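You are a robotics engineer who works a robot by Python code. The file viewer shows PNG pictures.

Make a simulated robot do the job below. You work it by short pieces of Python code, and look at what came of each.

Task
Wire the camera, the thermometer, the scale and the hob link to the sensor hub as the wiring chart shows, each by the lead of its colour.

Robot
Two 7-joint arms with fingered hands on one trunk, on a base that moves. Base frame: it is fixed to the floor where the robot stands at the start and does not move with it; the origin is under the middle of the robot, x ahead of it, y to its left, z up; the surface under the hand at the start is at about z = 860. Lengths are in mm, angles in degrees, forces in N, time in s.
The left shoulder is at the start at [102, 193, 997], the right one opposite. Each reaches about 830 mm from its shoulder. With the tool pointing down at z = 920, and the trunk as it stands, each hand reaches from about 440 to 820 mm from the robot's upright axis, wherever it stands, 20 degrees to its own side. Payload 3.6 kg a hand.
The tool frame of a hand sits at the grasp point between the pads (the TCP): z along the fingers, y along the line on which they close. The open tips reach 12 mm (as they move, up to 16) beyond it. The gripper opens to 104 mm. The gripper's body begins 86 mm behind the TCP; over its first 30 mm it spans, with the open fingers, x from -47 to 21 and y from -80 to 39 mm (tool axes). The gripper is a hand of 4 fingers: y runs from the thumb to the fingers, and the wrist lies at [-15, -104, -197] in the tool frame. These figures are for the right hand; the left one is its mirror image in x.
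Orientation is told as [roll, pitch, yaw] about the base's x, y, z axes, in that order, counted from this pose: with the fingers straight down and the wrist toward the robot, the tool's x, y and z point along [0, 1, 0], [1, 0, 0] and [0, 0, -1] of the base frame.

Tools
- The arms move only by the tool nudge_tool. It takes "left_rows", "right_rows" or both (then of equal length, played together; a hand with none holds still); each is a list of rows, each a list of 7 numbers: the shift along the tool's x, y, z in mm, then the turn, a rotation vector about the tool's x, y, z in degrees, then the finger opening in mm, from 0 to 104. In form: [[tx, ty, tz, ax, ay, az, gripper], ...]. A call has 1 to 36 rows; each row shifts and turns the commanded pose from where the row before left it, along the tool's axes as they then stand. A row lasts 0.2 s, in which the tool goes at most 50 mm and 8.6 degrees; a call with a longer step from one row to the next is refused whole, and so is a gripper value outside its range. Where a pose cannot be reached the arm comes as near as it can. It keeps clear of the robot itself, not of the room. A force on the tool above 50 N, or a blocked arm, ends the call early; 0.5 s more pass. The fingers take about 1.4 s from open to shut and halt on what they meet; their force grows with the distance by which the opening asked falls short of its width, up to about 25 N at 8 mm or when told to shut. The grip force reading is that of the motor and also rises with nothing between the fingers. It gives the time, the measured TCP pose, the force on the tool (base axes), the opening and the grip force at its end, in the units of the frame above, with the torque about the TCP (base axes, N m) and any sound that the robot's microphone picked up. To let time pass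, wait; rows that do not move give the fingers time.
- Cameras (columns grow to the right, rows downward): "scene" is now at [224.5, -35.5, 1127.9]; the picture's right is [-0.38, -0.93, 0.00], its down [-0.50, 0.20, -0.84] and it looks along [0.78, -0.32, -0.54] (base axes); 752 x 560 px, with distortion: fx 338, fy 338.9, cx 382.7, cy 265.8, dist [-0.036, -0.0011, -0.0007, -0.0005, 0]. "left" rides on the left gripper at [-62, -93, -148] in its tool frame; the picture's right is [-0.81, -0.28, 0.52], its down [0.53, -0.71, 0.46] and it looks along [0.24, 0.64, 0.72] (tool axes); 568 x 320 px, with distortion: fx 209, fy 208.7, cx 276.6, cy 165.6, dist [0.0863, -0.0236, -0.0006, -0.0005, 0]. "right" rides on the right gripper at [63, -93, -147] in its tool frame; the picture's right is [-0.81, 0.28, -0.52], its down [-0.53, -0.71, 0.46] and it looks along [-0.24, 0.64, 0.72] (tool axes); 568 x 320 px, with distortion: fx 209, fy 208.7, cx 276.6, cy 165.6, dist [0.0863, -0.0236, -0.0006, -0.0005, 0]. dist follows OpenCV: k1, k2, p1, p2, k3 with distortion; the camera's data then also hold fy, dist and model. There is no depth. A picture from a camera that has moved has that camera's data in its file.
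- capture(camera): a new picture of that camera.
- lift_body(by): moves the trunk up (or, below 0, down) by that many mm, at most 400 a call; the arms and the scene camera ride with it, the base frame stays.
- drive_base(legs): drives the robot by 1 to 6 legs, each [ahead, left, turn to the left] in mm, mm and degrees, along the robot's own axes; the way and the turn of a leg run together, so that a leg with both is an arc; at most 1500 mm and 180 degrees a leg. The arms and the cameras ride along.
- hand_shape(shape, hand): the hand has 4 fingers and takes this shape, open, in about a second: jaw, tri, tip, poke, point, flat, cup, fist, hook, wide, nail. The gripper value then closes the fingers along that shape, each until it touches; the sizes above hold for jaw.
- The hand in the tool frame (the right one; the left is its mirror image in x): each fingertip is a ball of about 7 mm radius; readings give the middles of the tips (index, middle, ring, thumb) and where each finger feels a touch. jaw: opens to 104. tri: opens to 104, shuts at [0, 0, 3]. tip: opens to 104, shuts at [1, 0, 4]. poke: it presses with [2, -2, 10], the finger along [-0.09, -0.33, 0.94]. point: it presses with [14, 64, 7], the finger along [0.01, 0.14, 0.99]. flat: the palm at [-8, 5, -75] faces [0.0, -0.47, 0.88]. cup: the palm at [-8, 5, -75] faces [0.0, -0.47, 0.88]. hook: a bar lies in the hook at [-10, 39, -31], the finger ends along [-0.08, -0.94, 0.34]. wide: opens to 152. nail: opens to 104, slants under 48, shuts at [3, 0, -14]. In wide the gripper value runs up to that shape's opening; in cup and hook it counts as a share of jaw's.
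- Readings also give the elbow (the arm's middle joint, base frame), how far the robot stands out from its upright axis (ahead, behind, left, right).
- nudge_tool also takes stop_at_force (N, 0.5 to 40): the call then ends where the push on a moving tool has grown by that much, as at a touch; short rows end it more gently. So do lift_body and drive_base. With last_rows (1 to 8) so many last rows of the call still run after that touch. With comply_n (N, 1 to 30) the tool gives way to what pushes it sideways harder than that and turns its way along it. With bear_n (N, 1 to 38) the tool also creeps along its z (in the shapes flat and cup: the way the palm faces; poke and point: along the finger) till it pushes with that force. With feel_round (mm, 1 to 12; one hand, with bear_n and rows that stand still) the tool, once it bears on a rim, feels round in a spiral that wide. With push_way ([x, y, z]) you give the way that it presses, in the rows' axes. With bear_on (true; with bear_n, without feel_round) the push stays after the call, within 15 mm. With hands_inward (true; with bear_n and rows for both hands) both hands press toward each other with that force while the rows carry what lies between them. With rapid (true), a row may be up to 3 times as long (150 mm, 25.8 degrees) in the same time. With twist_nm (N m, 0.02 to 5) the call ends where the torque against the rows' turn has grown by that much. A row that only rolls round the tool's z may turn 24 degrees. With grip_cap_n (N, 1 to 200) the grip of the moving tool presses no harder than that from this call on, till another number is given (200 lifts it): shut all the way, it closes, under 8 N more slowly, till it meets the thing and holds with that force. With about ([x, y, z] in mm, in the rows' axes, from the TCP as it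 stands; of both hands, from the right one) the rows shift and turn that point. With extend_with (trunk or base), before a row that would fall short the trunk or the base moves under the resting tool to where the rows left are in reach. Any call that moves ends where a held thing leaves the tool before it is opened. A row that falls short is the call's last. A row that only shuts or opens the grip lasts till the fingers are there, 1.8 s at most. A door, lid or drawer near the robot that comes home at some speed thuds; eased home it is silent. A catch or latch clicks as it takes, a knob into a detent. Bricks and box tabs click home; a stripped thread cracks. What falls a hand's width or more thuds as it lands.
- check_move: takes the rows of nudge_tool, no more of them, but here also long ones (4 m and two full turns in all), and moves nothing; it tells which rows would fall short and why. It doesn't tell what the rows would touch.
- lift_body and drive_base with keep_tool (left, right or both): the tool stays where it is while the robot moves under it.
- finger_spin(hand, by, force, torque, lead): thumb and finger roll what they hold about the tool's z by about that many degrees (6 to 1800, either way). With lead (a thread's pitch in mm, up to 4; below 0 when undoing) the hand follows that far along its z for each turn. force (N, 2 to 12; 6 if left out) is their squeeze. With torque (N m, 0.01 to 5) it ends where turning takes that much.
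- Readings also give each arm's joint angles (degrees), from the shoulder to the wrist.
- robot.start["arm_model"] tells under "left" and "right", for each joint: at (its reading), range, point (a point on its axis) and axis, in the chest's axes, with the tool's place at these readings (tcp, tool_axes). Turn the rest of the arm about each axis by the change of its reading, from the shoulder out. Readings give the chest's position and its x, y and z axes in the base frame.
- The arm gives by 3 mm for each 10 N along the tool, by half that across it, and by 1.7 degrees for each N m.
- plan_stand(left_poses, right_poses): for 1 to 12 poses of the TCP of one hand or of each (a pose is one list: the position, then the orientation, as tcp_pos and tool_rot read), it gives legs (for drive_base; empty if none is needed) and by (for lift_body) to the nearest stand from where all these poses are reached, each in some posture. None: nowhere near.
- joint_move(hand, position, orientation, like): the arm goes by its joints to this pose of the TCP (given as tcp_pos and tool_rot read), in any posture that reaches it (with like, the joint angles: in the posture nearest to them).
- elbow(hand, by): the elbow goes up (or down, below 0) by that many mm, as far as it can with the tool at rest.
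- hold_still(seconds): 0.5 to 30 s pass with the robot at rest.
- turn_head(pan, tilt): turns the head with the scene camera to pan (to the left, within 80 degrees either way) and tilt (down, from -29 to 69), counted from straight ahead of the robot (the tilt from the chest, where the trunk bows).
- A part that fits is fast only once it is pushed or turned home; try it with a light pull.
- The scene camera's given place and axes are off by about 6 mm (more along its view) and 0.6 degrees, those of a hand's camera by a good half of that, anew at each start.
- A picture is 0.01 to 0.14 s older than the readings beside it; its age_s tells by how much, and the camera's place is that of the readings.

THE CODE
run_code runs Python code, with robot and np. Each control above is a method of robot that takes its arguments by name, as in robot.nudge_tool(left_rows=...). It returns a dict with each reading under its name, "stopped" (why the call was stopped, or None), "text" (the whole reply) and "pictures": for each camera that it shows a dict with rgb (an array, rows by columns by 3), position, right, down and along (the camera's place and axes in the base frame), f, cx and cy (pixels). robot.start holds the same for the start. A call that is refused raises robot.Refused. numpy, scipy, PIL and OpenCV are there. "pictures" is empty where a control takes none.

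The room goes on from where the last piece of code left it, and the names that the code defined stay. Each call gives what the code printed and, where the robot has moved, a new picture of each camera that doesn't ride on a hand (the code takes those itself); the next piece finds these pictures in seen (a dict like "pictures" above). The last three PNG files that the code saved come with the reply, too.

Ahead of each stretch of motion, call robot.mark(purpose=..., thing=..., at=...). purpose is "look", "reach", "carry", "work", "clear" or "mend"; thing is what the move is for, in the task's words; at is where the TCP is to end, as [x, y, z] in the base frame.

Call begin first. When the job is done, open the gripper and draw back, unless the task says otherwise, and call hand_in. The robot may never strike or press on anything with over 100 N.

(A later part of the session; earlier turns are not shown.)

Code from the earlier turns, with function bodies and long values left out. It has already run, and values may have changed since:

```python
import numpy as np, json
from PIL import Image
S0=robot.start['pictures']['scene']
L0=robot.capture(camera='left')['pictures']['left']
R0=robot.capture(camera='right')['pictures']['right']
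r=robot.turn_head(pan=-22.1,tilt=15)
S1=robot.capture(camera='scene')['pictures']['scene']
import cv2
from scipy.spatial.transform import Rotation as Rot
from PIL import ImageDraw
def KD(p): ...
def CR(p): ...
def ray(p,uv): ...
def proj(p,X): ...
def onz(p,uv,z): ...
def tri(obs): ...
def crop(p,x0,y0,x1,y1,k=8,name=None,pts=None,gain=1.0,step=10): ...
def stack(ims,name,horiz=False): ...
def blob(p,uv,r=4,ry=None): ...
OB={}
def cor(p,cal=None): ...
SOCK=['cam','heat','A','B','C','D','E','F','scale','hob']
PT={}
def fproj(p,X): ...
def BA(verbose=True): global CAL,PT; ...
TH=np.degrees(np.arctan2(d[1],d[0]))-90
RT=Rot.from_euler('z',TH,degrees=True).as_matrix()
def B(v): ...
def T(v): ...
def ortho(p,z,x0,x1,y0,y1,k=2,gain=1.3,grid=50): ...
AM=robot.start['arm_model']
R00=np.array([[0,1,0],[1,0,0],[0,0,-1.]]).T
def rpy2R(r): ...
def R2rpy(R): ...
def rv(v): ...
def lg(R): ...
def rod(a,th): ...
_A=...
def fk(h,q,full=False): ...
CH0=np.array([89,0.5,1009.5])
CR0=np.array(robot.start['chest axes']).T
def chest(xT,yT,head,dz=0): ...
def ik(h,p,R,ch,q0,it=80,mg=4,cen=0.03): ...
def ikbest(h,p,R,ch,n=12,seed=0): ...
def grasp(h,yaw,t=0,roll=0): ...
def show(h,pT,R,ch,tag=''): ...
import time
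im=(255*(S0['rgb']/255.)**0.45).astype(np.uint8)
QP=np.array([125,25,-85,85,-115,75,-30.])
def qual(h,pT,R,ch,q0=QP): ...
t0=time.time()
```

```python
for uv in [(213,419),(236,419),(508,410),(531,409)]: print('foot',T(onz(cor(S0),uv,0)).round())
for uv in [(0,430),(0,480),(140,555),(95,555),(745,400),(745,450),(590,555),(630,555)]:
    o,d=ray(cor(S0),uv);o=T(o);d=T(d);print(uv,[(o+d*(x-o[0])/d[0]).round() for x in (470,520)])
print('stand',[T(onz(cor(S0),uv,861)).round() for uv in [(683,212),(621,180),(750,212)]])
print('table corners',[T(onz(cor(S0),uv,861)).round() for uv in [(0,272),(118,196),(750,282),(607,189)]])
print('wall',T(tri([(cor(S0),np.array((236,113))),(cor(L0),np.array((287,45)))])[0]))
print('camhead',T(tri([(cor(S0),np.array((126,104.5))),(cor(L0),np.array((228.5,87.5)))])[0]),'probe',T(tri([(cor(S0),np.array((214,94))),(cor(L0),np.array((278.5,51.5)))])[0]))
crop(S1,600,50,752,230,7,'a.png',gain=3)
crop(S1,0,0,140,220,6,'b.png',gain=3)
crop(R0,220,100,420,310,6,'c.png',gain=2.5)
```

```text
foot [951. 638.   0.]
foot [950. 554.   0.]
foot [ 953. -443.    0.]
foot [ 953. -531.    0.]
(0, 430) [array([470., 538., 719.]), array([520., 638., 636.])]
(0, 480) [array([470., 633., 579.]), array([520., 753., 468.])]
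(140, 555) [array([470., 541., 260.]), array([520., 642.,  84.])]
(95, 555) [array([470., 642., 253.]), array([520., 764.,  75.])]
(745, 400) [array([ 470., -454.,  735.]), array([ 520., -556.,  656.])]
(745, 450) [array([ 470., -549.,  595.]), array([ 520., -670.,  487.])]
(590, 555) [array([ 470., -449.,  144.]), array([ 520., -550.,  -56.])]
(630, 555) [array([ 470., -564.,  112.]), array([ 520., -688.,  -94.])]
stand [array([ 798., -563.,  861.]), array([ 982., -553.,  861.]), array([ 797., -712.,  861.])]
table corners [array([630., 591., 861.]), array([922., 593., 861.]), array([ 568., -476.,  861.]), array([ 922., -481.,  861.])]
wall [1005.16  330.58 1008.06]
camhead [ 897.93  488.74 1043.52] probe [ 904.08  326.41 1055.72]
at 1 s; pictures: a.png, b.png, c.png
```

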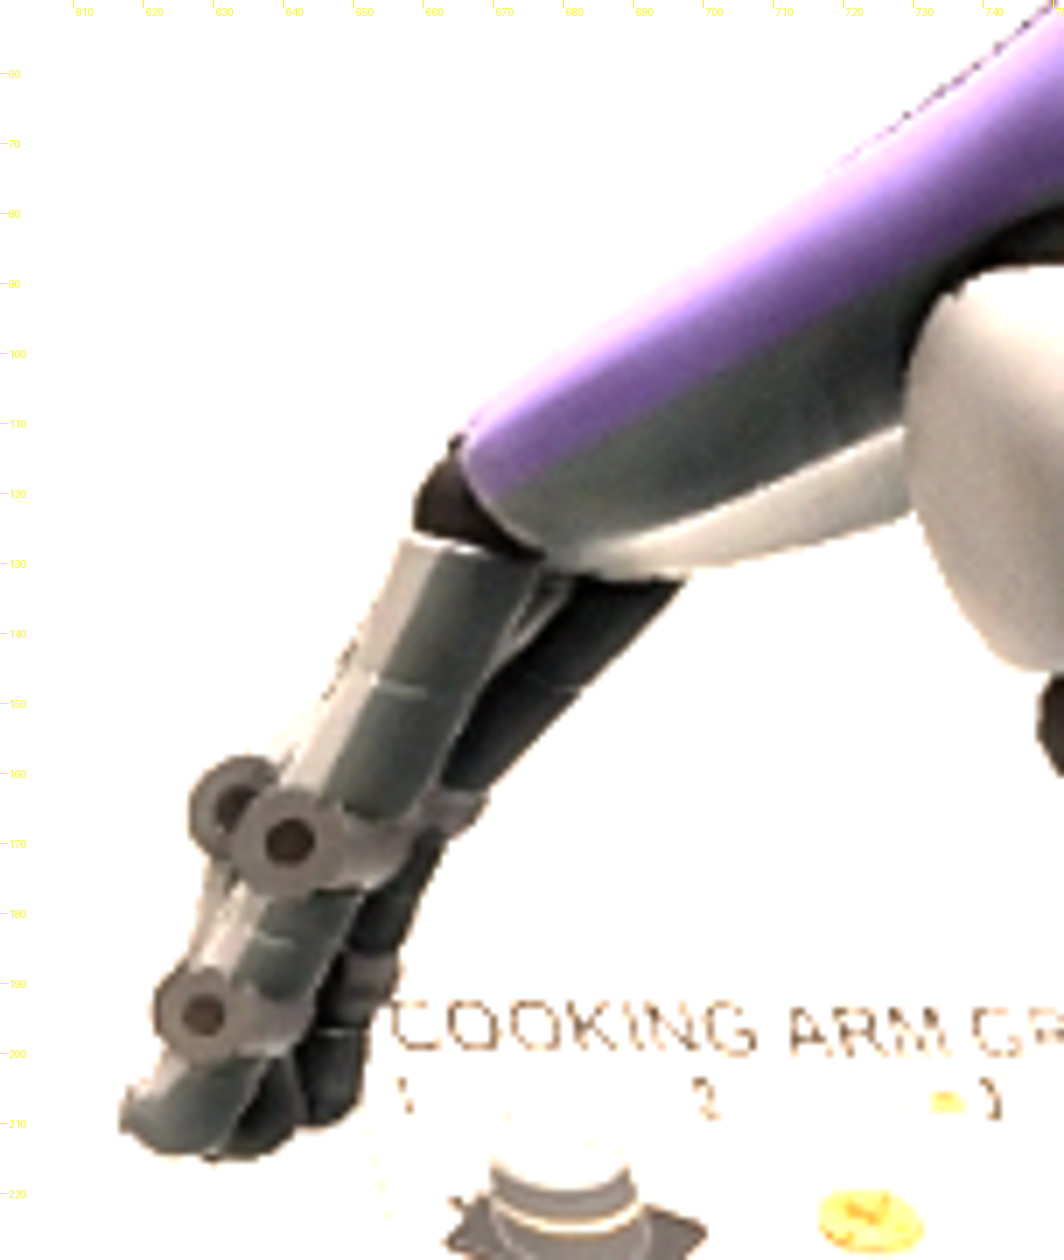

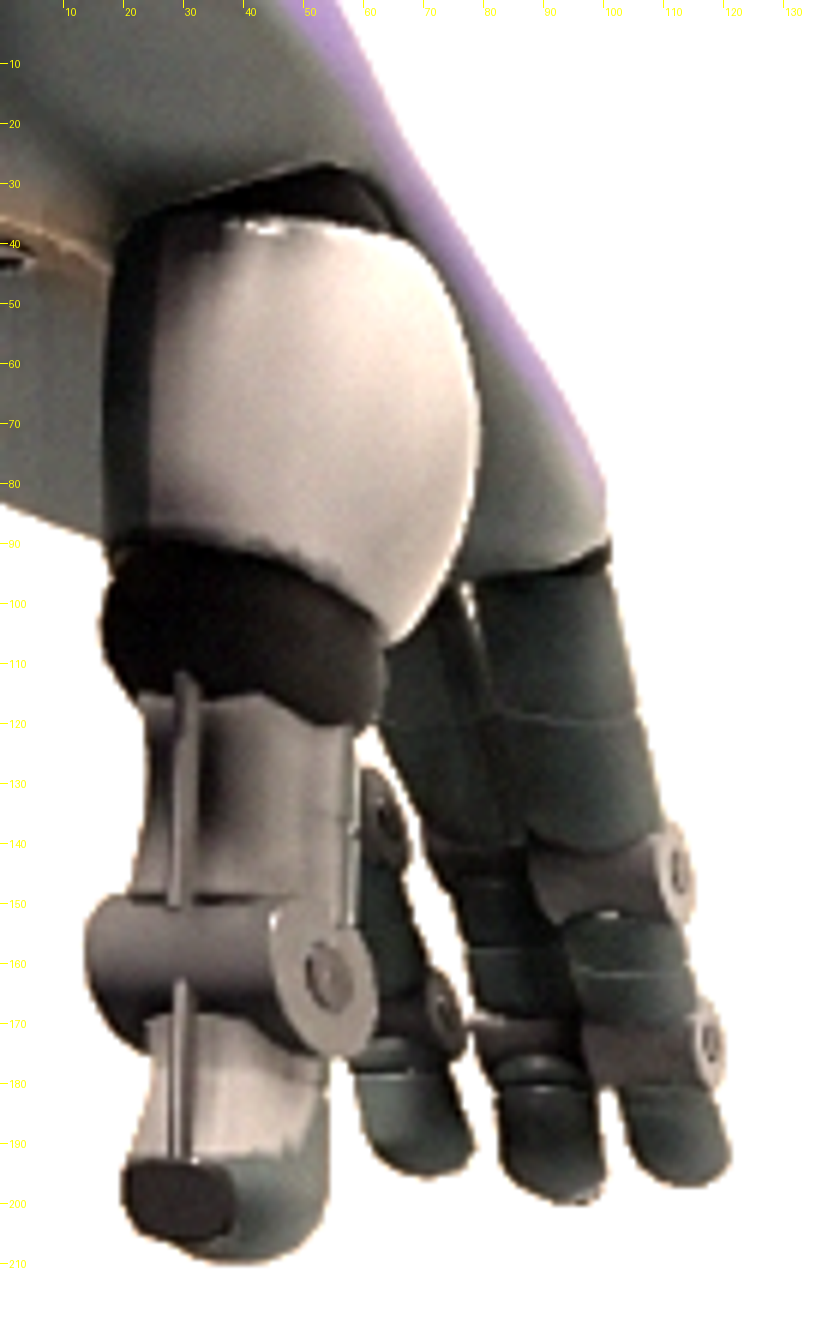

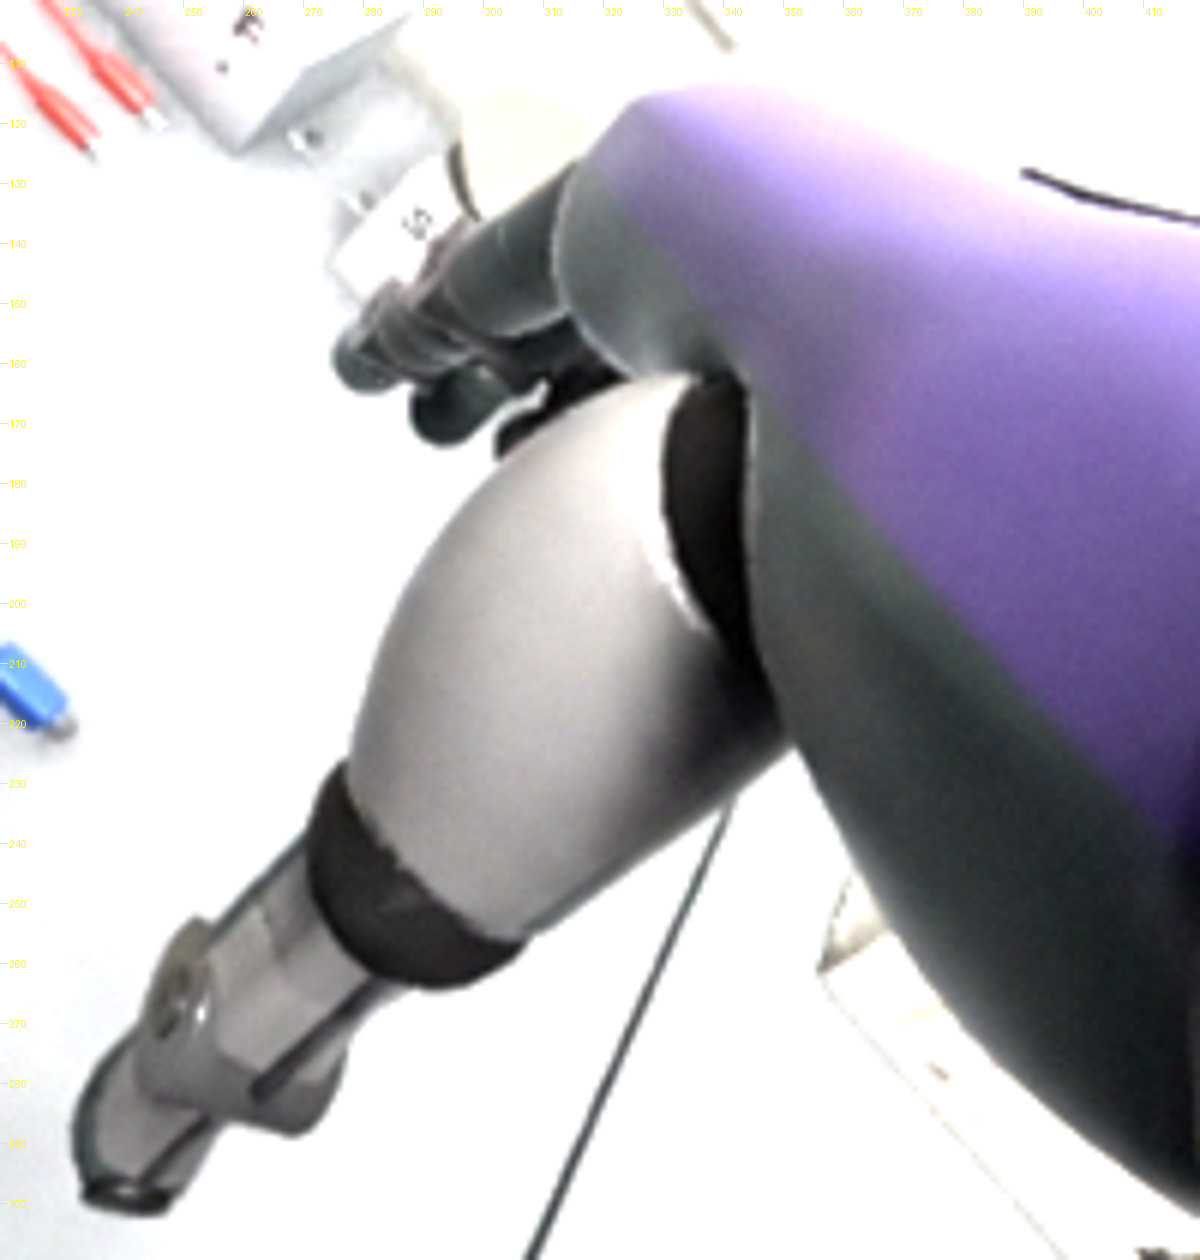

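```python
def toolpose(r,h): return np.array(r[h+'_tcp_pos'],float),rpy2R(r[h+'_tool_rot'])
def ontool(p,uv,pose,ax,val):
    o,d=ray(cor(p),uv); P,R=pose; o=R.T@(o-P); d=R.T@d; return o+d*(val-o[ax])/d[ax]
ps=toolpose(robot.start,'right')
for n,uv,x in [('iDIP',(628.5,194.3),14),('iPIP',(640.8,169.5),16),('iMCP',(667,122),12),('knuck',(658.5,122),12),('mPIP',(634,165),-2),('mPIPback',(626.5,165),-2),('itip',(625,207.5),6),('nail',(616.5,209),6),('back',(666,112),8),('back2',(740,57),8)]:
    print(n,ontool(S1,uv,ps,0,x).round(1))
print(proj(cor(S1),np.array(robot.start['right_fingertips'])@ps[1].T+ps[0]))
ps=toolpose(robot.start,'left')
print(proj(cor(S1),np.array(robot.start['left_fingertips'])@ps[1].T+ps[0]))
print(proj(cor(L0),np.array(robot.start['left_fingertips'])@ps[1].T+ps[0]))
ps=toolpose(robot.start,'right')
print(proj(cor(R0),np.array(robot.start['right_fingertips'])@ps[1].T+ps[0]))
```

```text
iDIP [ 14.   55.2 -12.7]
iPIP [ 16.   46.1 -36.9]
iMCP [ 12.   32.2 -79. ]
knuck [ 12.   39.6 -79.8]
mPIP [ -2.   64.4 -41.6]
mPIPback [ -2.   72.2 -41.7]
itip [ 6.  61.4  1.4]
nail [ 6.  70.1  3.8]
back [  8.   36.7 -88.5]
back2 [   8.   -12.3 -123.2]
[[628.44 209.  ]
 [636.97 209.5 ]
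 [647.05 205.69]
 [784.76 223.51]]
[[115.13 190.06]
 [ 93.69 192.02]
 [ 71.27 187.91]
 [ 41.16 198.07]]
[[267.62 157.66]
 [255.01 166.15]
 [240.4  172.05]
 [302.85 280.2 ]]
[[282.75 160.31]
 [294.93 168.55]
 [309.32 175.4 ]
 [245.81 286.99]]
at 1 s; pictures: none, as the robot has not moved
```

```python
ST={'r':r}
def brief(r,h=None):
    ST['r']=r
    print('t',r['time'],'stopped',r['stopped'])
    for hh in ([h] if h else ['left','right']):
        print(hh,'T',T(r[hh+'_tcp_pos']).round(1),'rpy',r[hh+'_tool_rot'],'F',T(r[hh+'_wrist_force']).round(1),'M',T(r[hh+'_wrist_torque']).round(2),'w',r[hh+'_width'],'g',r[hh+'_grip_force'])
        print('   q',r[hh+'_joint angles'],'elbow',T(r[hh+'_elbow']).round(),'tips',r[hh+'_fingertips'])
    known=set(robot.start)
    for l in r['text'].split('\n'):
        if l.split(':')[0] not in known: print('  >',l)
def drive_to(xT,yT,head=None,**kw):
    x,y,hd=ST['r']['robot x, y, heading']; head=TH if head is None else head
    d=rv([0,0,-hd])@(B([xT,yT,0])-[x,y,0]); th=head-hd
    if abs(th)<0.6: th=0
    if th: d=rv([0,0,-th/2])@d*(np.radians(th/2)/np.sin(np.radians(th/2)))
    r=robot.drive_base(legs=[[float(d[0]),float(d[1]),float(th)]],**kw); ST['r']=r
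    x,y,hd=r['robot x, y, heading']; print('base T',T([x,y,0]).round(1),hd,'stopped',r['stopped']); return r
PIC=[]
def cap(c):
    r=robot.capture(camera=c); p=r['pictures'][c]; p['cam']=c; p['r']={k:v for k,v in r.items() if k not in('pictures',)}; PIC.append(p); return p
robot.mark(purpose='reach',thing='blue lead',at=B([602,-225,873]).tolist())
r=drive_to(125,-70)
r=robot.turn_head(pan=0,tilt=36)
r=robot.hand_shape(shape='tip',hand='left'); brief(r)
S2=cap('scene'); L2=cap('left'); R2=cap('right')
print(S2['r'].keys())
stack([crop(L2,0,0,568,320,2,step=50,gain=1.3),crop(R2,0,0,568,320,2,step=50,gain=1.6)],'a.png')
```

```text
base T [124.5 -66.8   0. ] -20.6 stopped None
t 5.2 stopped None
left T [ 681.7    4.  1146.7] rpy [-0.1, 0.0, -20.8] F [ 0.2  0.8 -0.6] M [ 0.05  0.01 -0.02] w 97.5 g 0.0
   q [152.8, 20.2, -56.7, 78.2, 71.2, -115.2, 50.4] elbow [ 496.  208. 1140.] tips [[0.3, 58.1, 2.0], [8.8, -3.3, -46.0], [25.4, -6.5, -52.8], [0.1, -58.9, 2.4]]
right T [ 521.1 -485.5 1125.7] rpy [0.0, 0.0, -20.8] F [ 0.5  0.5 -0.7] M [-0.01 -0.01  0.03] w 103.5 g 0.1
   q [50.1, 108.1, 36.6, 96.1, 107.6, -98.3, 16.7] elbow [ 223. -554. 1113.] tips [[5.9, 57.6, 2.6], [-10.8, 58.7, 3.8], [-27.8, 58.8, 0.3], [0.1, -60.0, 1.5]]
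dict_keys(['stopped', 'text', 'taken'])
at 6 s; pictures: scene, a.png
```

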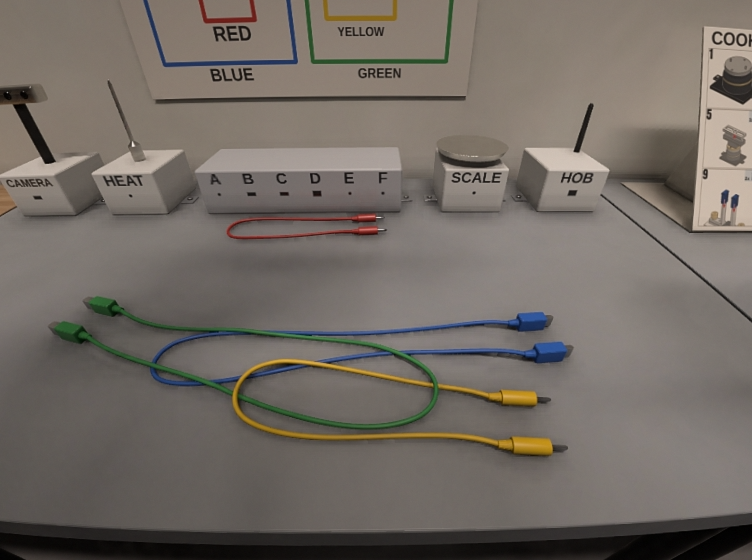

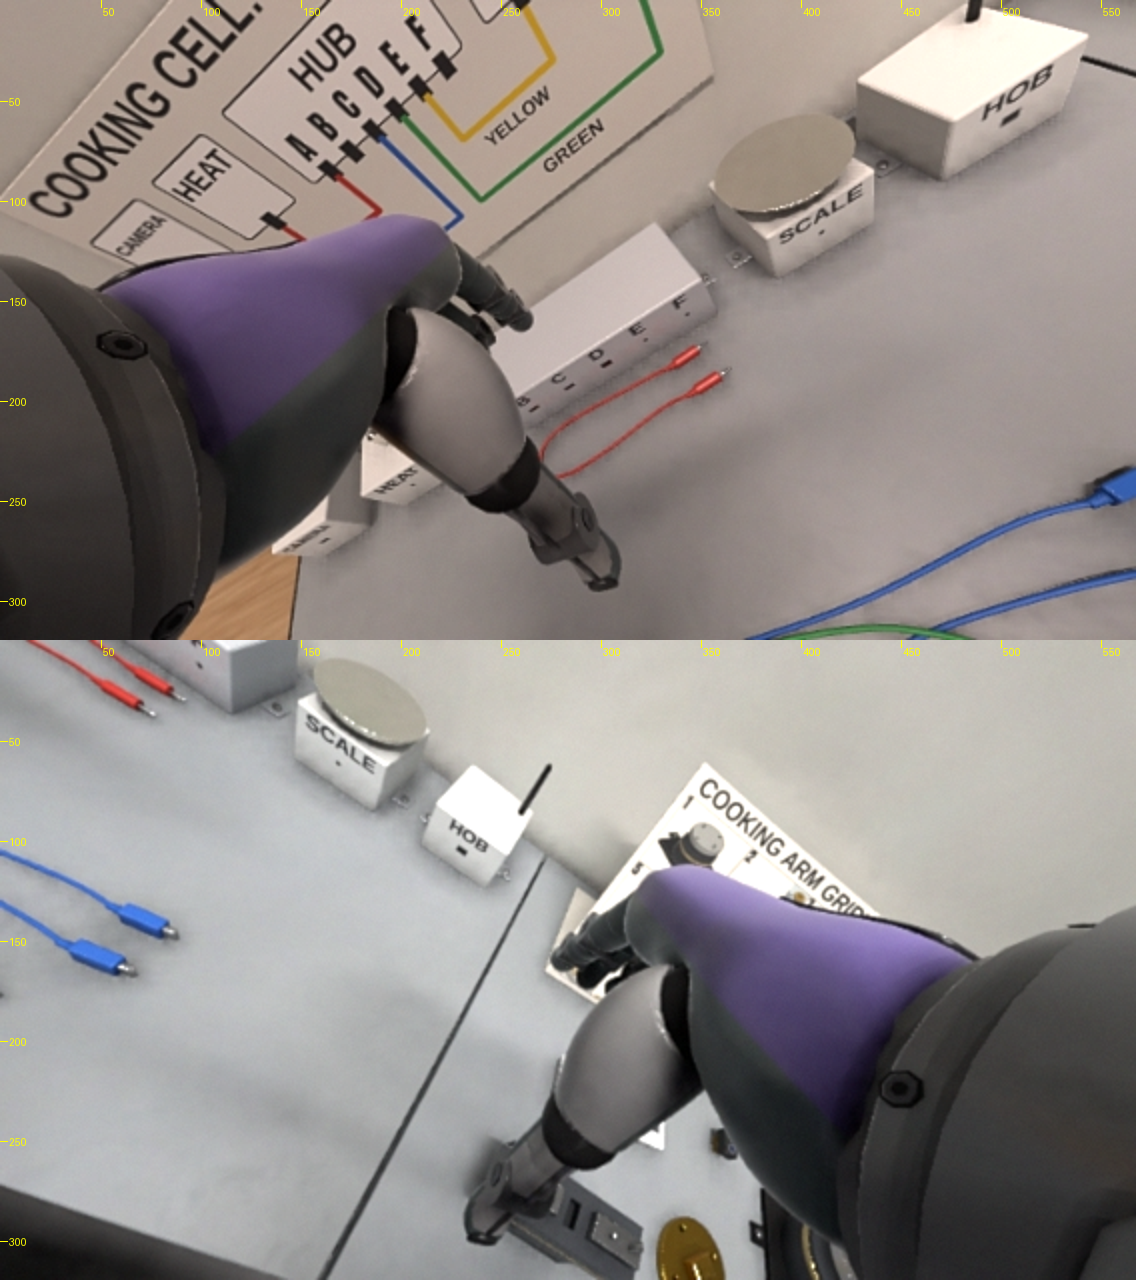

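```python
SZ={'cam':(13.5,6),'B':(13.5,6),'C':(13.5,6),'D':(13.5,9.5),'hob':(13.5,9.5)}
def sockpix(p,n,show=False):
    """dark centroid of a socket, measured in a rectified patch of the front face"""
    q=cor(p); X=T(PT[n]); w,h=SZ.get(n,(4.5,4.5)); k=4
    pxmm=q['f']/np.linalg.norm(PT[n]-q['position']); c=np.array([X[1],X[2]])
    g=p['rgb'].astype(np.float32).mean(2)
    for it in range(4):
        hw=w/2+3+1.5/pxmm; hh=min(h/2+3+1.8/pxmm,12)
        Y,Z=np.meshgrid(np.arange(-hw,hw+.01,1/k)+c[0],np.arange(hh,-hh-.01,-1/k)+c[1])
        uv=proj(q,np.stack([np.full_like(Y,X[0]),Y,Z],-1).reshape(-1,3)@RT.T).astype(np.float32)
        im=cv2.remap(g,uv[:,0].reshape(Y.shape),uv[:,1].reshape(Y.shape),cv2.INTER_LINEAR)
        bg=np.median(np.r_[im[0],im[-1],im[:,0],im[:,-1]]); m=np.clip(bg-im-0.2*(bg-im.min()),0,None)
        c=np.array([(m*Y).sum(),(m*Z).sum()])/m.sum()
    return proj(q,B([X[0],c[0],c[1]])),c-X[1:],im
def addsock(p,names,name=None):
    ims=[]
    for n in names:
        uv,d,im=sockpix(p,n); print(' ',p['cam'],n,uv.round(1),d.round(2))
        OB[n]=[o for o in OB[n] if o[0] is not p]+[(p,uv)]
        ims.append(Image.fromarray(np.clip(im*200/im.max(),0,255).astype(np.uint8)).convert('RGB'))
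    return ims
OB['cam']=OB['cam']
i1=addsock(S2,SOCK); i2=addsock(L2,['cam','heat','B','C','D','E','F','scale','hob']); i3=addsock(R2,['F','scale','hob'])
stack(i1,'t1.png',True);stack(i2,'t2.png',True);stack(i3,'t3.png',True)
stack([Image.open(f't{i}.png') for i in (1,2,3)],'a.png')
s=BA()
stack([crop(S2,495,300,585,370,12,gain=1.4),crop(R2,20,120,100,175,13,gain=1.2)],'b.png')
```

```text
scene cam [ 37.3 197.2] [-1.06 -0.18]
  scene heat [130.2 195.4] [-0.78 -0.23]
  scene A [218.8 194.1] [-0.8  -0.12]
  scene B [251.2 193.7] [-0.68 -0.19]
  scene C [283.8 193.4] [-0.72 -0.21]
  scene D [316.6 193.1] [-0.67 -0.15]
  scene E [349.5 193. ] [-0.58 -0.28]
  scene F [382.4 192.7] [-0.67 -0.19]
  scene scale [473.6 192.4] [-0.58 -0.05]
  scene hob [571.9 192.6] [-0.31 -0.25]
  left cam [162.1 269.8] [-0.31 -0.33]
  left heat [206.1 242. ] [ 0.05 -0.59]
  left B [266.6 203.9] [-0.22 -0.35]
  left C [284.3 193. ] [-0.35 -0.54]
  left D [302.9 181.5] [-0.48 -0.47]
  left E [322.4 169.5] [-0.2  -0.65]
  left F [343.3 156.7] [-0.17 -0.66]
  left scale [410.4 115.7] [0.18 0.04]
  left hob [504.8  58.4] [ 0.15 -1.06]
  right F [99.3 12.4] [-4.17  1.77]
  right scale [168.6  61.3] [-3.65  2.49]
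  right hob [230.4 104.9] [-2.19  2.55]
scene [ 1.28  1.66  4.19 -0.49  0.19  0.2 ]
left [ 0.76 -1.48  1.64 -0.36  0.18  0.24]
right [ 1.26 -2.03  0.27  0.01  0.32 -0.07]
A [ 865.5 -126.6  894.2] rms 0.06 5
B [ 847.4 -175.3  894.2] rms 0.16 6
C [ 829.3 -224.1  894.2] rms 0.15 6
D [ 811.2 -272.8  894.2] rms 0.14 6
E [ 793.  -321.6  894.2] rms 0.09 6
F [ 774.9 -370.5  894.1] rms 0.29 7
cam [972.2 159.1 894.2] rms 0.08 5
heat [916.2   9.2 894.2] rms 0.07 5
scale [ 724.5 -506.5  894.1] rms 0.19 5
hob [ 668.6 -656.3  894.1] rms 0.27 5
y1tip [ 405.3 -377.9  865.7] rms 0.38 3
y2tip [ 369.  -361.2  865.8] rms 0.3 3
r1tip [ 750.4 -362.   865.6] rms 0.28 3
r2tip [ 713.2 -352.4  865.5] rms 0.21 3
hubTL [ 876.6 -100.7  932.5] rms 0.43 3
hubTR [ 765.5 -397.4  931.6] rms 0.02 2
hubBL [ 875.8 -101.3  862.5] rms 0.51 3
hubBR [ 767.8 -397.7  860.7] rms 0.41 3
hubTLb [ 975.5 -137.3  933.2] rms 0.29 3
g1c [657.4  -7.9 875.6] rms 0.34 4
g2c [625.9  14.8 874.4] rms 0.34 4
at 6 s; pictures: t3.png, a.png, b.png
```

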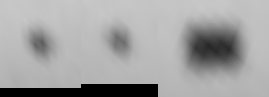

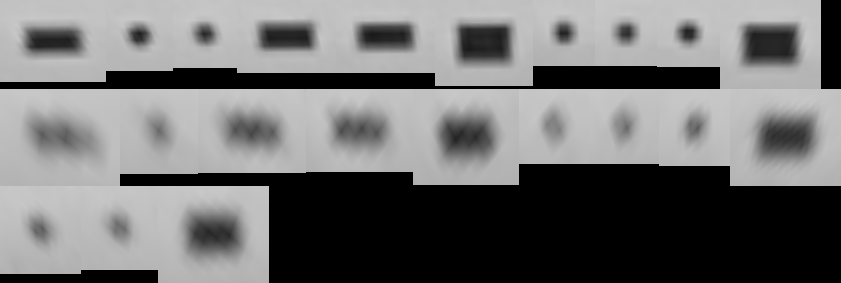

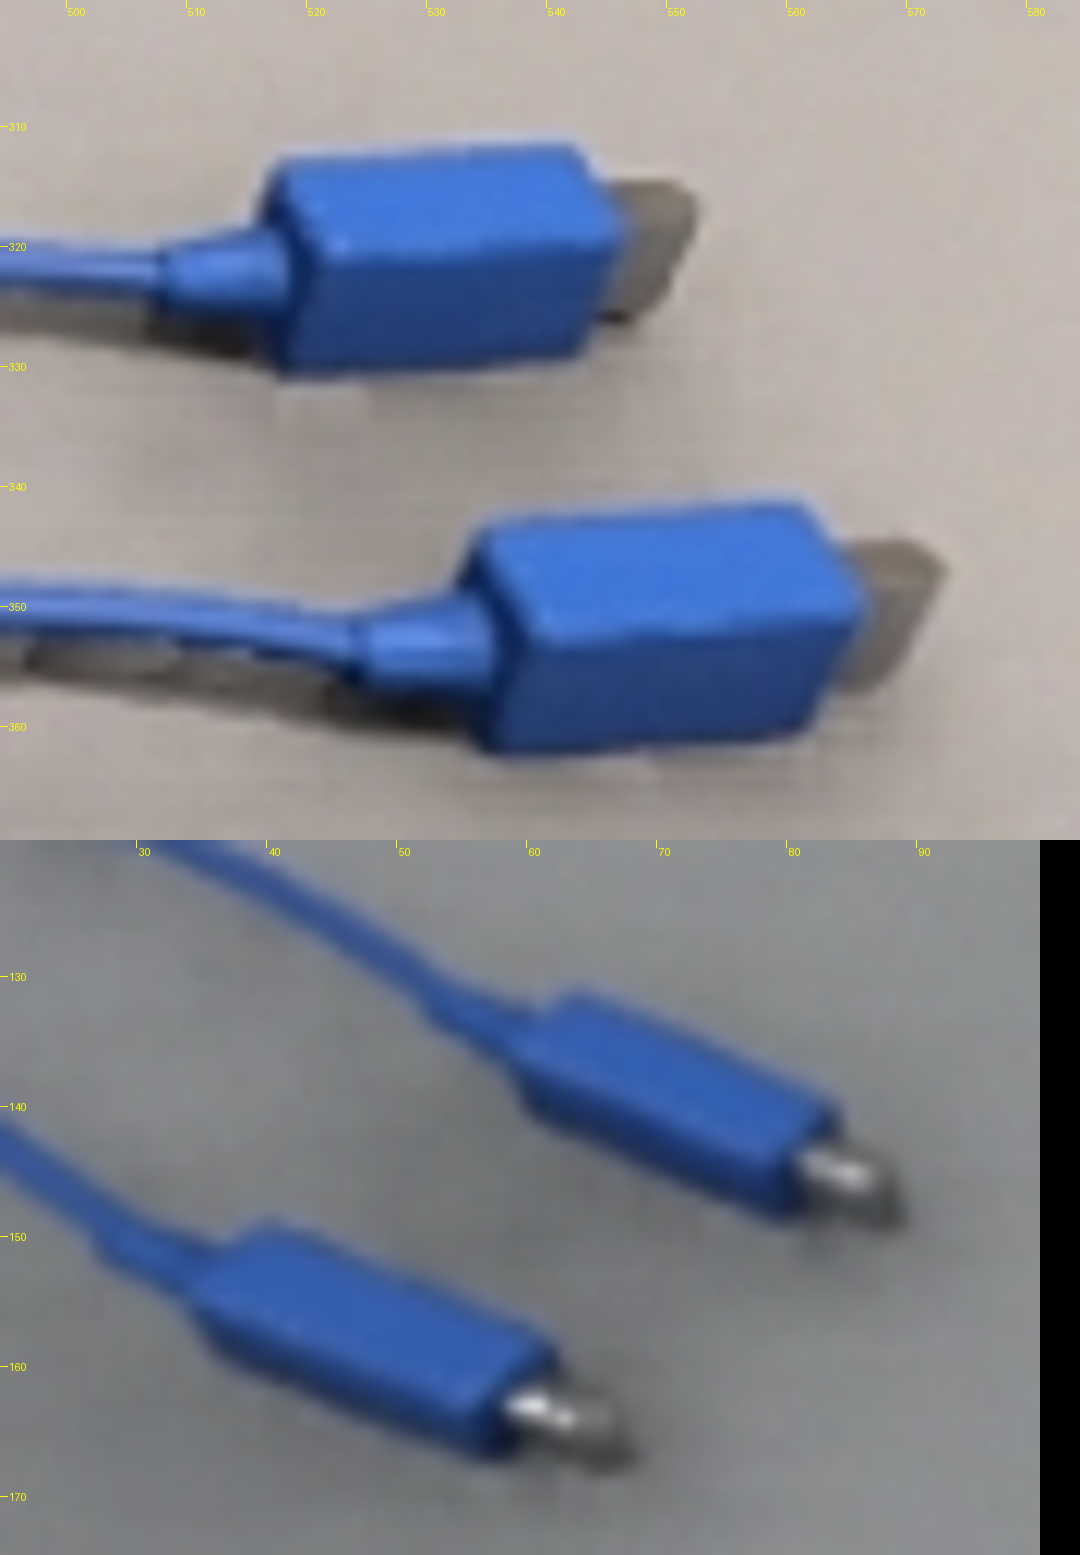

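```python
from scipy.spatial import ConvexHull
from scipy.ndimage import gaussian_filter
d=PT['A']-PT['F']; print(np.degrees(np.arctan2(d[1],d[0]))-90)
def hull(V,mat):
    V=np.array(V,float); H=ConvexHull(V); F={}
    for sx,eq in zip(H.simplices,H.equations): F.setdefault(tuple(np.round(eq,3)),set()).update(sx.tolist())
    out=[]
    for eq,ix in F.items():
        ix=np.array(list(ix)); n=np.array(eq[:3]); c=V[ix].mean(0); a=V[ix[0]]-c; b=np.cross(n,a)
        out.append((ix[np.argsort(np.arctan2((V[ix]-c)@b,(V[ix]-c)@a))],n))
    return dict(V=V,F=out,mat=mat)
def cbox(x0,x1,w,h,c):
    V=[]
    for x,sx in((x0,1),(x1,-1)):
        for sy in(1,-1):
            for sz in(1,-1):
                V+=[[x,sy*(w/2-c),sz*(h/2-c)],[x+sx*c,sy*w/2,sz*(h/2-c)],[x+sx*c,sy*(w/2-c),sz*h/2]]
    return V
def rings(xr,n=12): return [[x,r*np.cos(2*np.pi*i/n),r*np.sin(2*np.pi*i/n)] for x,r in xr for i in range(n)]
def rects(xs): return [[x,sy*w/2,sz*h/2] for x,w,h in xs for sy in(1,-1) for sz in(1,-1)]
# plug frame: x toward the tip, origin at the body's middle, y wide, z thin
DIM={'blue':dict(L=28,W=16,H=12,tl=10,tw=12,th=4.5),'green':dict(L=28,W=16,H=12,tl=12,tw=12,th=8),'yellow':dict(L=28,W=12,tl=14,tw=3.5),'red':dict(L=28,W=12,tl=14,tw=3.5)}
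def mesh(col,D=None):
    D=D or DIM[col]; L=D['L']/2
    if 'H' in D:
        return [hull(rings([(-L-10,2.4),(-L,3.5)]),0),hull(cbox(-L,L,D['W'],D['H'],0.9),1),hull(rects([(L,D['tw'],D['th']),(L+D['tl']-2,D['tw'],D['th']),(L+D['tl'],D['tw']-2.5,D['th']-2.5)]),2)]
    r=D['W']/2; t=D['tw']/2
    return [hull(rings([(-L-10,2.6),(-L,4)]),0),hull(rings([(-L,r-.8),(-L+.8,r),(L-.8,r),(L,r-.8)],16),1),hull(rings([(L,t),(L+D['tl']-2,t),(L+D['tl'],t*.45)]),2)]
def vproj(q,X):
    c=(np.atleast_2d(X)-q['position'])@CR(q); x,y=c[:,0]/c[:,2],c[:,1]/c[:,2]; r2=x*x+y*y; k1,k2,p1,p2,k3=q['dist']; s_=1+k1*r2+k2*r2*r2
    return np.stack([q['f']*(x*s_+2*p1*x*y+p2*(r2+2*x*x))+q['cx'],q['fy']*(y*s_+p1*(r2+2*y*y)+2*p2*x*y)+q['cy']],1)
def render(q,M,P,R,box,k=8,sig=0.75):
    x0,y0,x1,y1=box; lab=np.zeros(((y1-y0)*k,(x1-x0)*k),np.uint8); tab=[np.zeros(12)]
    cl=R.T@(q['position']-P); L=M[1]['V'][:,0].max()
    order=[0,1,2] if cl[0]>L else ([2,1,0] if cl[0]<-L else [0,2,1])
    for i in order:
        m=M[i]; uv=(vproj(q,m['V']@R.T+P)-[x0,y0]+.5)*k-.5
        for ix,n in m['F']:
            if n@(cl-m['V'][ix[0]])>0:
                f=np.zeros(12); f[4*m['mat']]=1; f[4*m['mat']+1:4*m['mat']+4]=n; tab.append(f)
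                cv2.fillConvexPoly(lab,np.round(uv[ix]*16).astype(np.int32),len(tab)-1,cv2.LINE_8,4)
    tab=np.array(tab,np.float32); F=tab[lab].reshape(y1-y0,k,x1-x0,k,12).mean((1,3))
    return gaussian_filter(F,(sig,sig,0))
def fitplug(col,views,P,R,free=(0,1,2,3,4,5),prior=None,rounds=3,D=None,mats=(0,1,2),out=None,sig=0.75):
    """views: (picture, list of occluding capsules (a,b,r)) ; optional third: rigid map (Rm,tm) from the fitted frame to the base frame at that picture"""
    M=mesh(col,D); P=np.array(P,float); R=np.array(R,float); P00,R00_=P.copy(),R.copy(); free=list(free); allV=np.vstack([m['V'] for m in M])
    Q=[]
    for v in views:
        q=cor(v[0]); occ=v[1]
        if len(v)>2:
            Pm,Rm=v[2]; q['position']=Rm.T@(q['position']-Pm); q['right'],q['down'],q['along']=(Rm.T@CR(q)).T
        Q.append((q,occ))
    for rd in range(rounds):
        data=[]
        for q,occ in Q:
            uv=vproj(q,allV@R.T+P); Hh,Ww=q['rgb'].shape[:2]
            box=(max(0,int(uv[:,0].min())-7),max(0,int(uv[:,1].min())-7),min(Ww,int(uv[:,0].max())+8),min(Hh,int(uv[:,1].max())+8))
            I=q['rgb'][box[1]:box[3],box[0]:box[2]].astype(np.float32); F=render(q,M,P,R,box,sig=sig); cov=F[...,0]+F[...,4]+F[...,8]
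            o=np.zeros(cov.shape,np.uint8)
            for a,b,rad in occ:
                for s_ in np.linspace(0,1,12):
                    c=np.array(a)*(1-s_)+np.array(b)*s_; u=vproj(q,c)[0]; rr=rad*q['f']/((c-q['position'])@q['along'])
                    cv2.circle(o,tuple(np.round((u-box[:2])*16).astype(int)),int((rr+1)*16),1,-1,cv2.LINE_8,4)
            near=cv2.dilate((cov>0.3).astype(np.uint8),cv2.getStructuringElement(cv2.MORPH_ELLIPSE,(5,5)))>0
            wo=((~near)&(o==0)).astype(np.float32)
            bg=(gaussian_filter(I*wo[...,None],(1.5,1.5,0))+0.01*gaussian_filter(I*wo[...,None],(6,6,0)))/(gaussian_filter(wo,1.5)+0.01*gaussian_filter(wo,6)+1e-9)[...,None]
            w=(cv2.dilate(near.astype(np.uint8),np.ones((3,3),np.uint8))>0)&(o==0)
            for mt in (0,1,2):
                if mt not in mats: w&=F[...,4*mt]<0.05
            data.append([q,box,I,bg,w,np.ones(w.sum())])
        def pose(x):
            z=np.zeros(6); z[free]=x; return P+R@z[:3],R@rv(z[3:])
        def res(x,upd=False):
            Pp,Rp=pose(x); rr=[]
            for dd in data:
                q,box,I,bg,w,wt=dd; F=render(q,M,Pp,Rp,box,sig=sig); cov=F[...,0]+F[...,4]+F[...,8]
                A=F[w]*wt[:,None]; y=(I-bg*(1-cov[...,None]))[w]*wt[:,None]
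                co=np.linalg.solve(A.T@A+np.diag([.01,.3,.3,.3]*3),A.T@y); e=y-A@co
                if upd: dd[5]=1/np.sqrt(1+(np.linalg.norm(e/wt[:,None],axis=1)/22)**2)
                rr.append(e.ravel()/20)
                if upd and out is not None: dd.append(F@co+bg*(1-cov[...,None]))
            if prior is not None: rr.append(np.r_[R00_.T@(Pp-P00),lg(R00_.T@Rp)]/np.array(prior))
            return np.concatenate(rr)
        x=np.zeros(len(free)); st=np.array([.3,.3,.3,2,1.2,1.2])[free]
        for it in range(4):
            res(x,True); r0=res(x); J=np.stack([(res(x+np.eye(len(x))[i]*st[i])-res(x-np.eye(len(x))[i]*st[i]))/(2*st[i]) for i in range(len(x))],1)
            dx=-np.linalg.solve(J.T@J+1e-3*np.eye(len(x)),J.T@r0)
            best=min([(np.sum(res(x+a*dx)**2),a) for a in (0,.5,1,2)]); x=x+best[1]*dx
        P,R=pose(x)
    if out:
        ims=[]
        for dd in data:
            q,box=dd[0],dd[1]; ims.append(overlay(q,M,P,R,box))
        stack(ims,out,True)
    return P,R,best[0],np.sqrt(np.diag(np.linalg.inv(J.T@J+1e-6*np.eye(len(x)))))
def overlay(q,M,P,R,box,k=None,gain=1.4):
    k=k or max(4,min(14,int(480/max(box[2]-box[0],box[3]-box[1]))))
    im=crop(q,*box,k,gain=gain); raw=im.copy(); d=ImageDraw.Draw(im); cl=R.T@(q['position']-P)
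    for m in M:
        uv=(vproj(q,m['V']@R.T+P)-box[:2]+.5)*k; h=uv[ConvexHull(uv).vertices]
        d.line([tuple(a) for a in np.vstack([h,h[:1]])],fill=(255,0,255))
    o=Image.new('RGB',(im.width,2*im.height)); o.paste(raw,(0,0)); o.paste(im,(0,im.height)); return o
def plugR(yaw,roll=0): return RT@rv([0,0,yaw])@rv([roll,0,0])
def tellplug(P,R):
    e=Rot.from_matrix(RT.T@R).as_euler('xyz',degrees=True); return f'T {T(P).round(1)} roll {e[0]:.1f} pitch(down) {e[1]:.1f} yaw {e[2]:.1f}'
PL={}
t0=time.time()
for nm,p0,f in(('b1',[602,-225,868],'a.png'),('b2',[562,-228,868],'b.png')):
    P,R,c,sd=fitplug('blue',[(S2,[]),(R2,[]),(R0,[]),(S0,[])],B(p0),plugR(-86,90),out=f); PL[nm]=(P,R); print(nm,tellplug(P,R),c,sd,time.time()-t0)
```

```text
-20.378989375602572
Traceback (most recent call last):
  File "code13", line 110, in <module>
    P,R,c,sd=fitplug('blue',[(S2,[]),(R2,[]),(R0,[]),(S0,[])],B(p0),plugR(-86,90),out=f); PL[nm]=(P,R); print(nm,tellplug(P,R),c,sd,time.time()-t0)
             ~~~~~~~^^^^^^^^^^^^^^^^^^^^^^^^^^^^^^^^^^^^^^^^^^^^^^^^^^^^^^^^^^^^^^^^^^^^
  File "code13", line 87, in fitplug
    res(x,True); r0=res(x); J=np.stack([(res(x+np.eye(len(x))[i]*st[i])-res(x-np.eye(len(x))[i]*st[i]))/(2*st[i]) for i in range(len(x))],1)
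                    ~~~^^^
  File "code13", line 77, in res
    q,box,I,bg,w,wt=dd; F=render(q,M,Pp,Rp,box,sig=sig); cov=F[...,0]+F[...,4]+F[...,8]
    ^^^^^^^^^^^^^^^
ValueError: too many values to unpack (expected 6)
at 6 s; pictures: none, as the robot has not moved
```

```python
TH=-20.4; RT=rv([0,0,TH])
def fitplug(col,views,P,R,free=(0,1,2,3,4,5),prior=None,rounds=3,D=None,mats=(0,1,2),out=None,sig=0.75):
    M=mesh(col,D); P=np.array(P,float); R=np.array(R,float); P00,R00_=P.copy(),R.copy(); free=list(free); allV=np.vstack([m['V'] for m in M])
    Q=[]
    for v in views:
        q=cor(v[0]); occ=v[1]
        if len(v)>2:
            Pm,Rm=v[2]; q['position']=Rm.T@(q['position']-Pm); q['right'],q['down'],q['along']=(Rm.T@CR(q)).T
        Q.append((q,occ))
    for rd in range(rounds):
        data=[]
        for q,occ in Q:
            uv=vproj(q,allV@R.T+P); Hh,Ww=q['rgb'].shape[:2]
            box=(max(0,int(uv[:,0].min())-7),max(0,int(uv[:,1].min())-7),min(Ww,int(uv[:,0].max())+8),min(Hh,int(uv[:,1].max())+8))
            I=q['rgb'][box[1]:box[3],box[0]:box[2]].astype(np.float32); F=render(q,M,P,R,box,sig=sig); cov=F[...,0]+F[...,4]+F[...,8]
            o=np.zeros(cov.shape,np.uint8)
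            for a,b,rad in occ:
                for s_ in np.linspace(0,1,12):
                    c=np.array(a)*(1-s_)+np.array(b)*s_; u=vproj(q,c)[0]; rr=rad*q['f']/((c-q['position'])@q['along'])
                    cv2.circle(o,tuple(int(z) for z in np.round((u-box[:2])*16)),int((rr+1)*16),1,-1,cv2.LINE_8,4)
            near=cv2.dilate((cov>0.3).astype(np.uint8),cv2.getStructuringElement(cv2.MORPH_ELLIPSE,(5,5)))>0
            wo=((~near)&(o==0)).astype(np.float32)
            bg=(gaussian_filter(I*wo[...,None],(1.5,1.5,0))+0.01*gaussian_filter(I*wo[...,None],(6,6,0)))/(gaussian_filter(wo,1.5)+0.01*gaussian_filter(wo,6)+1e-9)[...,None]
            w=(cv2.dilate(near.astype(np.uint8),np.ones((3,3),np.uint8))>0)&(o==0)
            for mt in (0,1,2):
                if mt not in mats: w&=F[...,4*mt]<0.05
            data.append([q,box,I,bg,w,np.ones(w.sum()),o])
        def pose(x):
            z=np.zeros(6); z[free]=x; return P+R@z[:3],R@rv(z[3:])
        def res(x,upd=False):
            Pp,Rp=pose(x); rr=[]
            for dd in data:
                q,box,I,bg,w,wt,o=dd; F=render(q,M,Pp,Rp,box,sig=sig); cov=F[...,0]+F[...,4]+F[...,8]
                A=F[w]*wt[:,None]; y=(I-bg*(1-cov[...,None]))[w]*wt[:,None]
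                co=np.linalg.solve(A.T@A+np.diag([.01,.3,.3,.3]*3),A.T@y); e=y-A@co
                if upd: dd[5]=1/np.sqrt(1+(np.linalg.norm(e/wt[:,None],axis=1)/22)**2)
                rr.append(e.ravel()/20)
            if prior is not None: rr.append(np.r_[R00_.T@(Pp-P00),lg(R00_.T@Rp)]/np.array(prior))
            return np.concatenate(rr)
        x=np.zeros(len(free)); st=np.array([.3,.3,.3,2,1.2,1.2])[free]
        for it in range(4):
            res(x,True); r0=res(x); J=np.stack([(res(x+np.eye(len(x))[i]*st[i])-res(x-np.eye(len(x))[i]*st[i]))/(2*st[i]) for i in range(len(x))],1)
            dx=-np.linalg.solve(J.T@J+1e-3*np.eye(len(x)),J.T@r0)
            best=min([(np.sum(res(x+a*dx)**2),a) for a in (0,.5,1,2)]); x=x+best[1]*dx
        P,R=pose(x)
    if out: stack([overlay(dd[0],M,P,R,dd[1],occ=dd[6]) for dd in data],out,True)
    return P,R,round(float(best[0]),1),np.sqrt(np.diag(np.linalg.inv(J.T@J+1e-6*np.eye(len(x)))))
def overlay(q,M,P,R,box,k=None,gain=1.4,occ=None):
    k=k or max(4,min(14,int(480/max(box[2]-box[0],box[3]-box[1]))))
    im=crop(q,*box,k,gain=gain); raw=im.copy(); d=ImageDraw.Draw(im)
    for m in M:
        uv=(vproj(q,m['V']@R.T+P)-box[:2]+.5)*k; h=uv[ConvexHull(uv).vertices]
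        d.line([tuple(a) for a in np.vstack([h,h[:1]])],fill=(255,0,255))
    if occ is not None:
        for y,x in np.argwhere(occ>0): d.point(((x+.5)*k,(y+.5)*k),fill=(0,255,255))
    o=Image.new('RGB',(im.width,2*im.height)); o.paste(raw,(0,0)); o.paste(im,(0,im.height)); return o
t0=time.time()
for nm,p0,f in(('b1',[602,-225,868],'a.png'),('b2',[562,-228,868],'b.png')):
    P,R,c,sd=fitplug('blue',[(S2,[]),(R2,[]),(R0,[]),(S0,[])],B(p0),plugR(-86,90),out=f); PL[nm]=(P,R); print(nm,tellplug(P,R),c,sd,time.time()-t0)
```

```text
b1 T [ 600.2 -227.3  866.5] roll 91.7 pitch(down) 0.0 yaw -86.2 504.6 [0.08 0.11 0.09 0.61 0.31 0.35] 6.225708961486816
b2 T [ 560.2 -230.1  866.4] roll 91.8 pitch(down) 0.4 yaw -85.8 571.2 [0.07 0.09 0.07 0.5  0.23 0.29] 14.062008619308472
at 6 s; pictures: a.png, b.png
```

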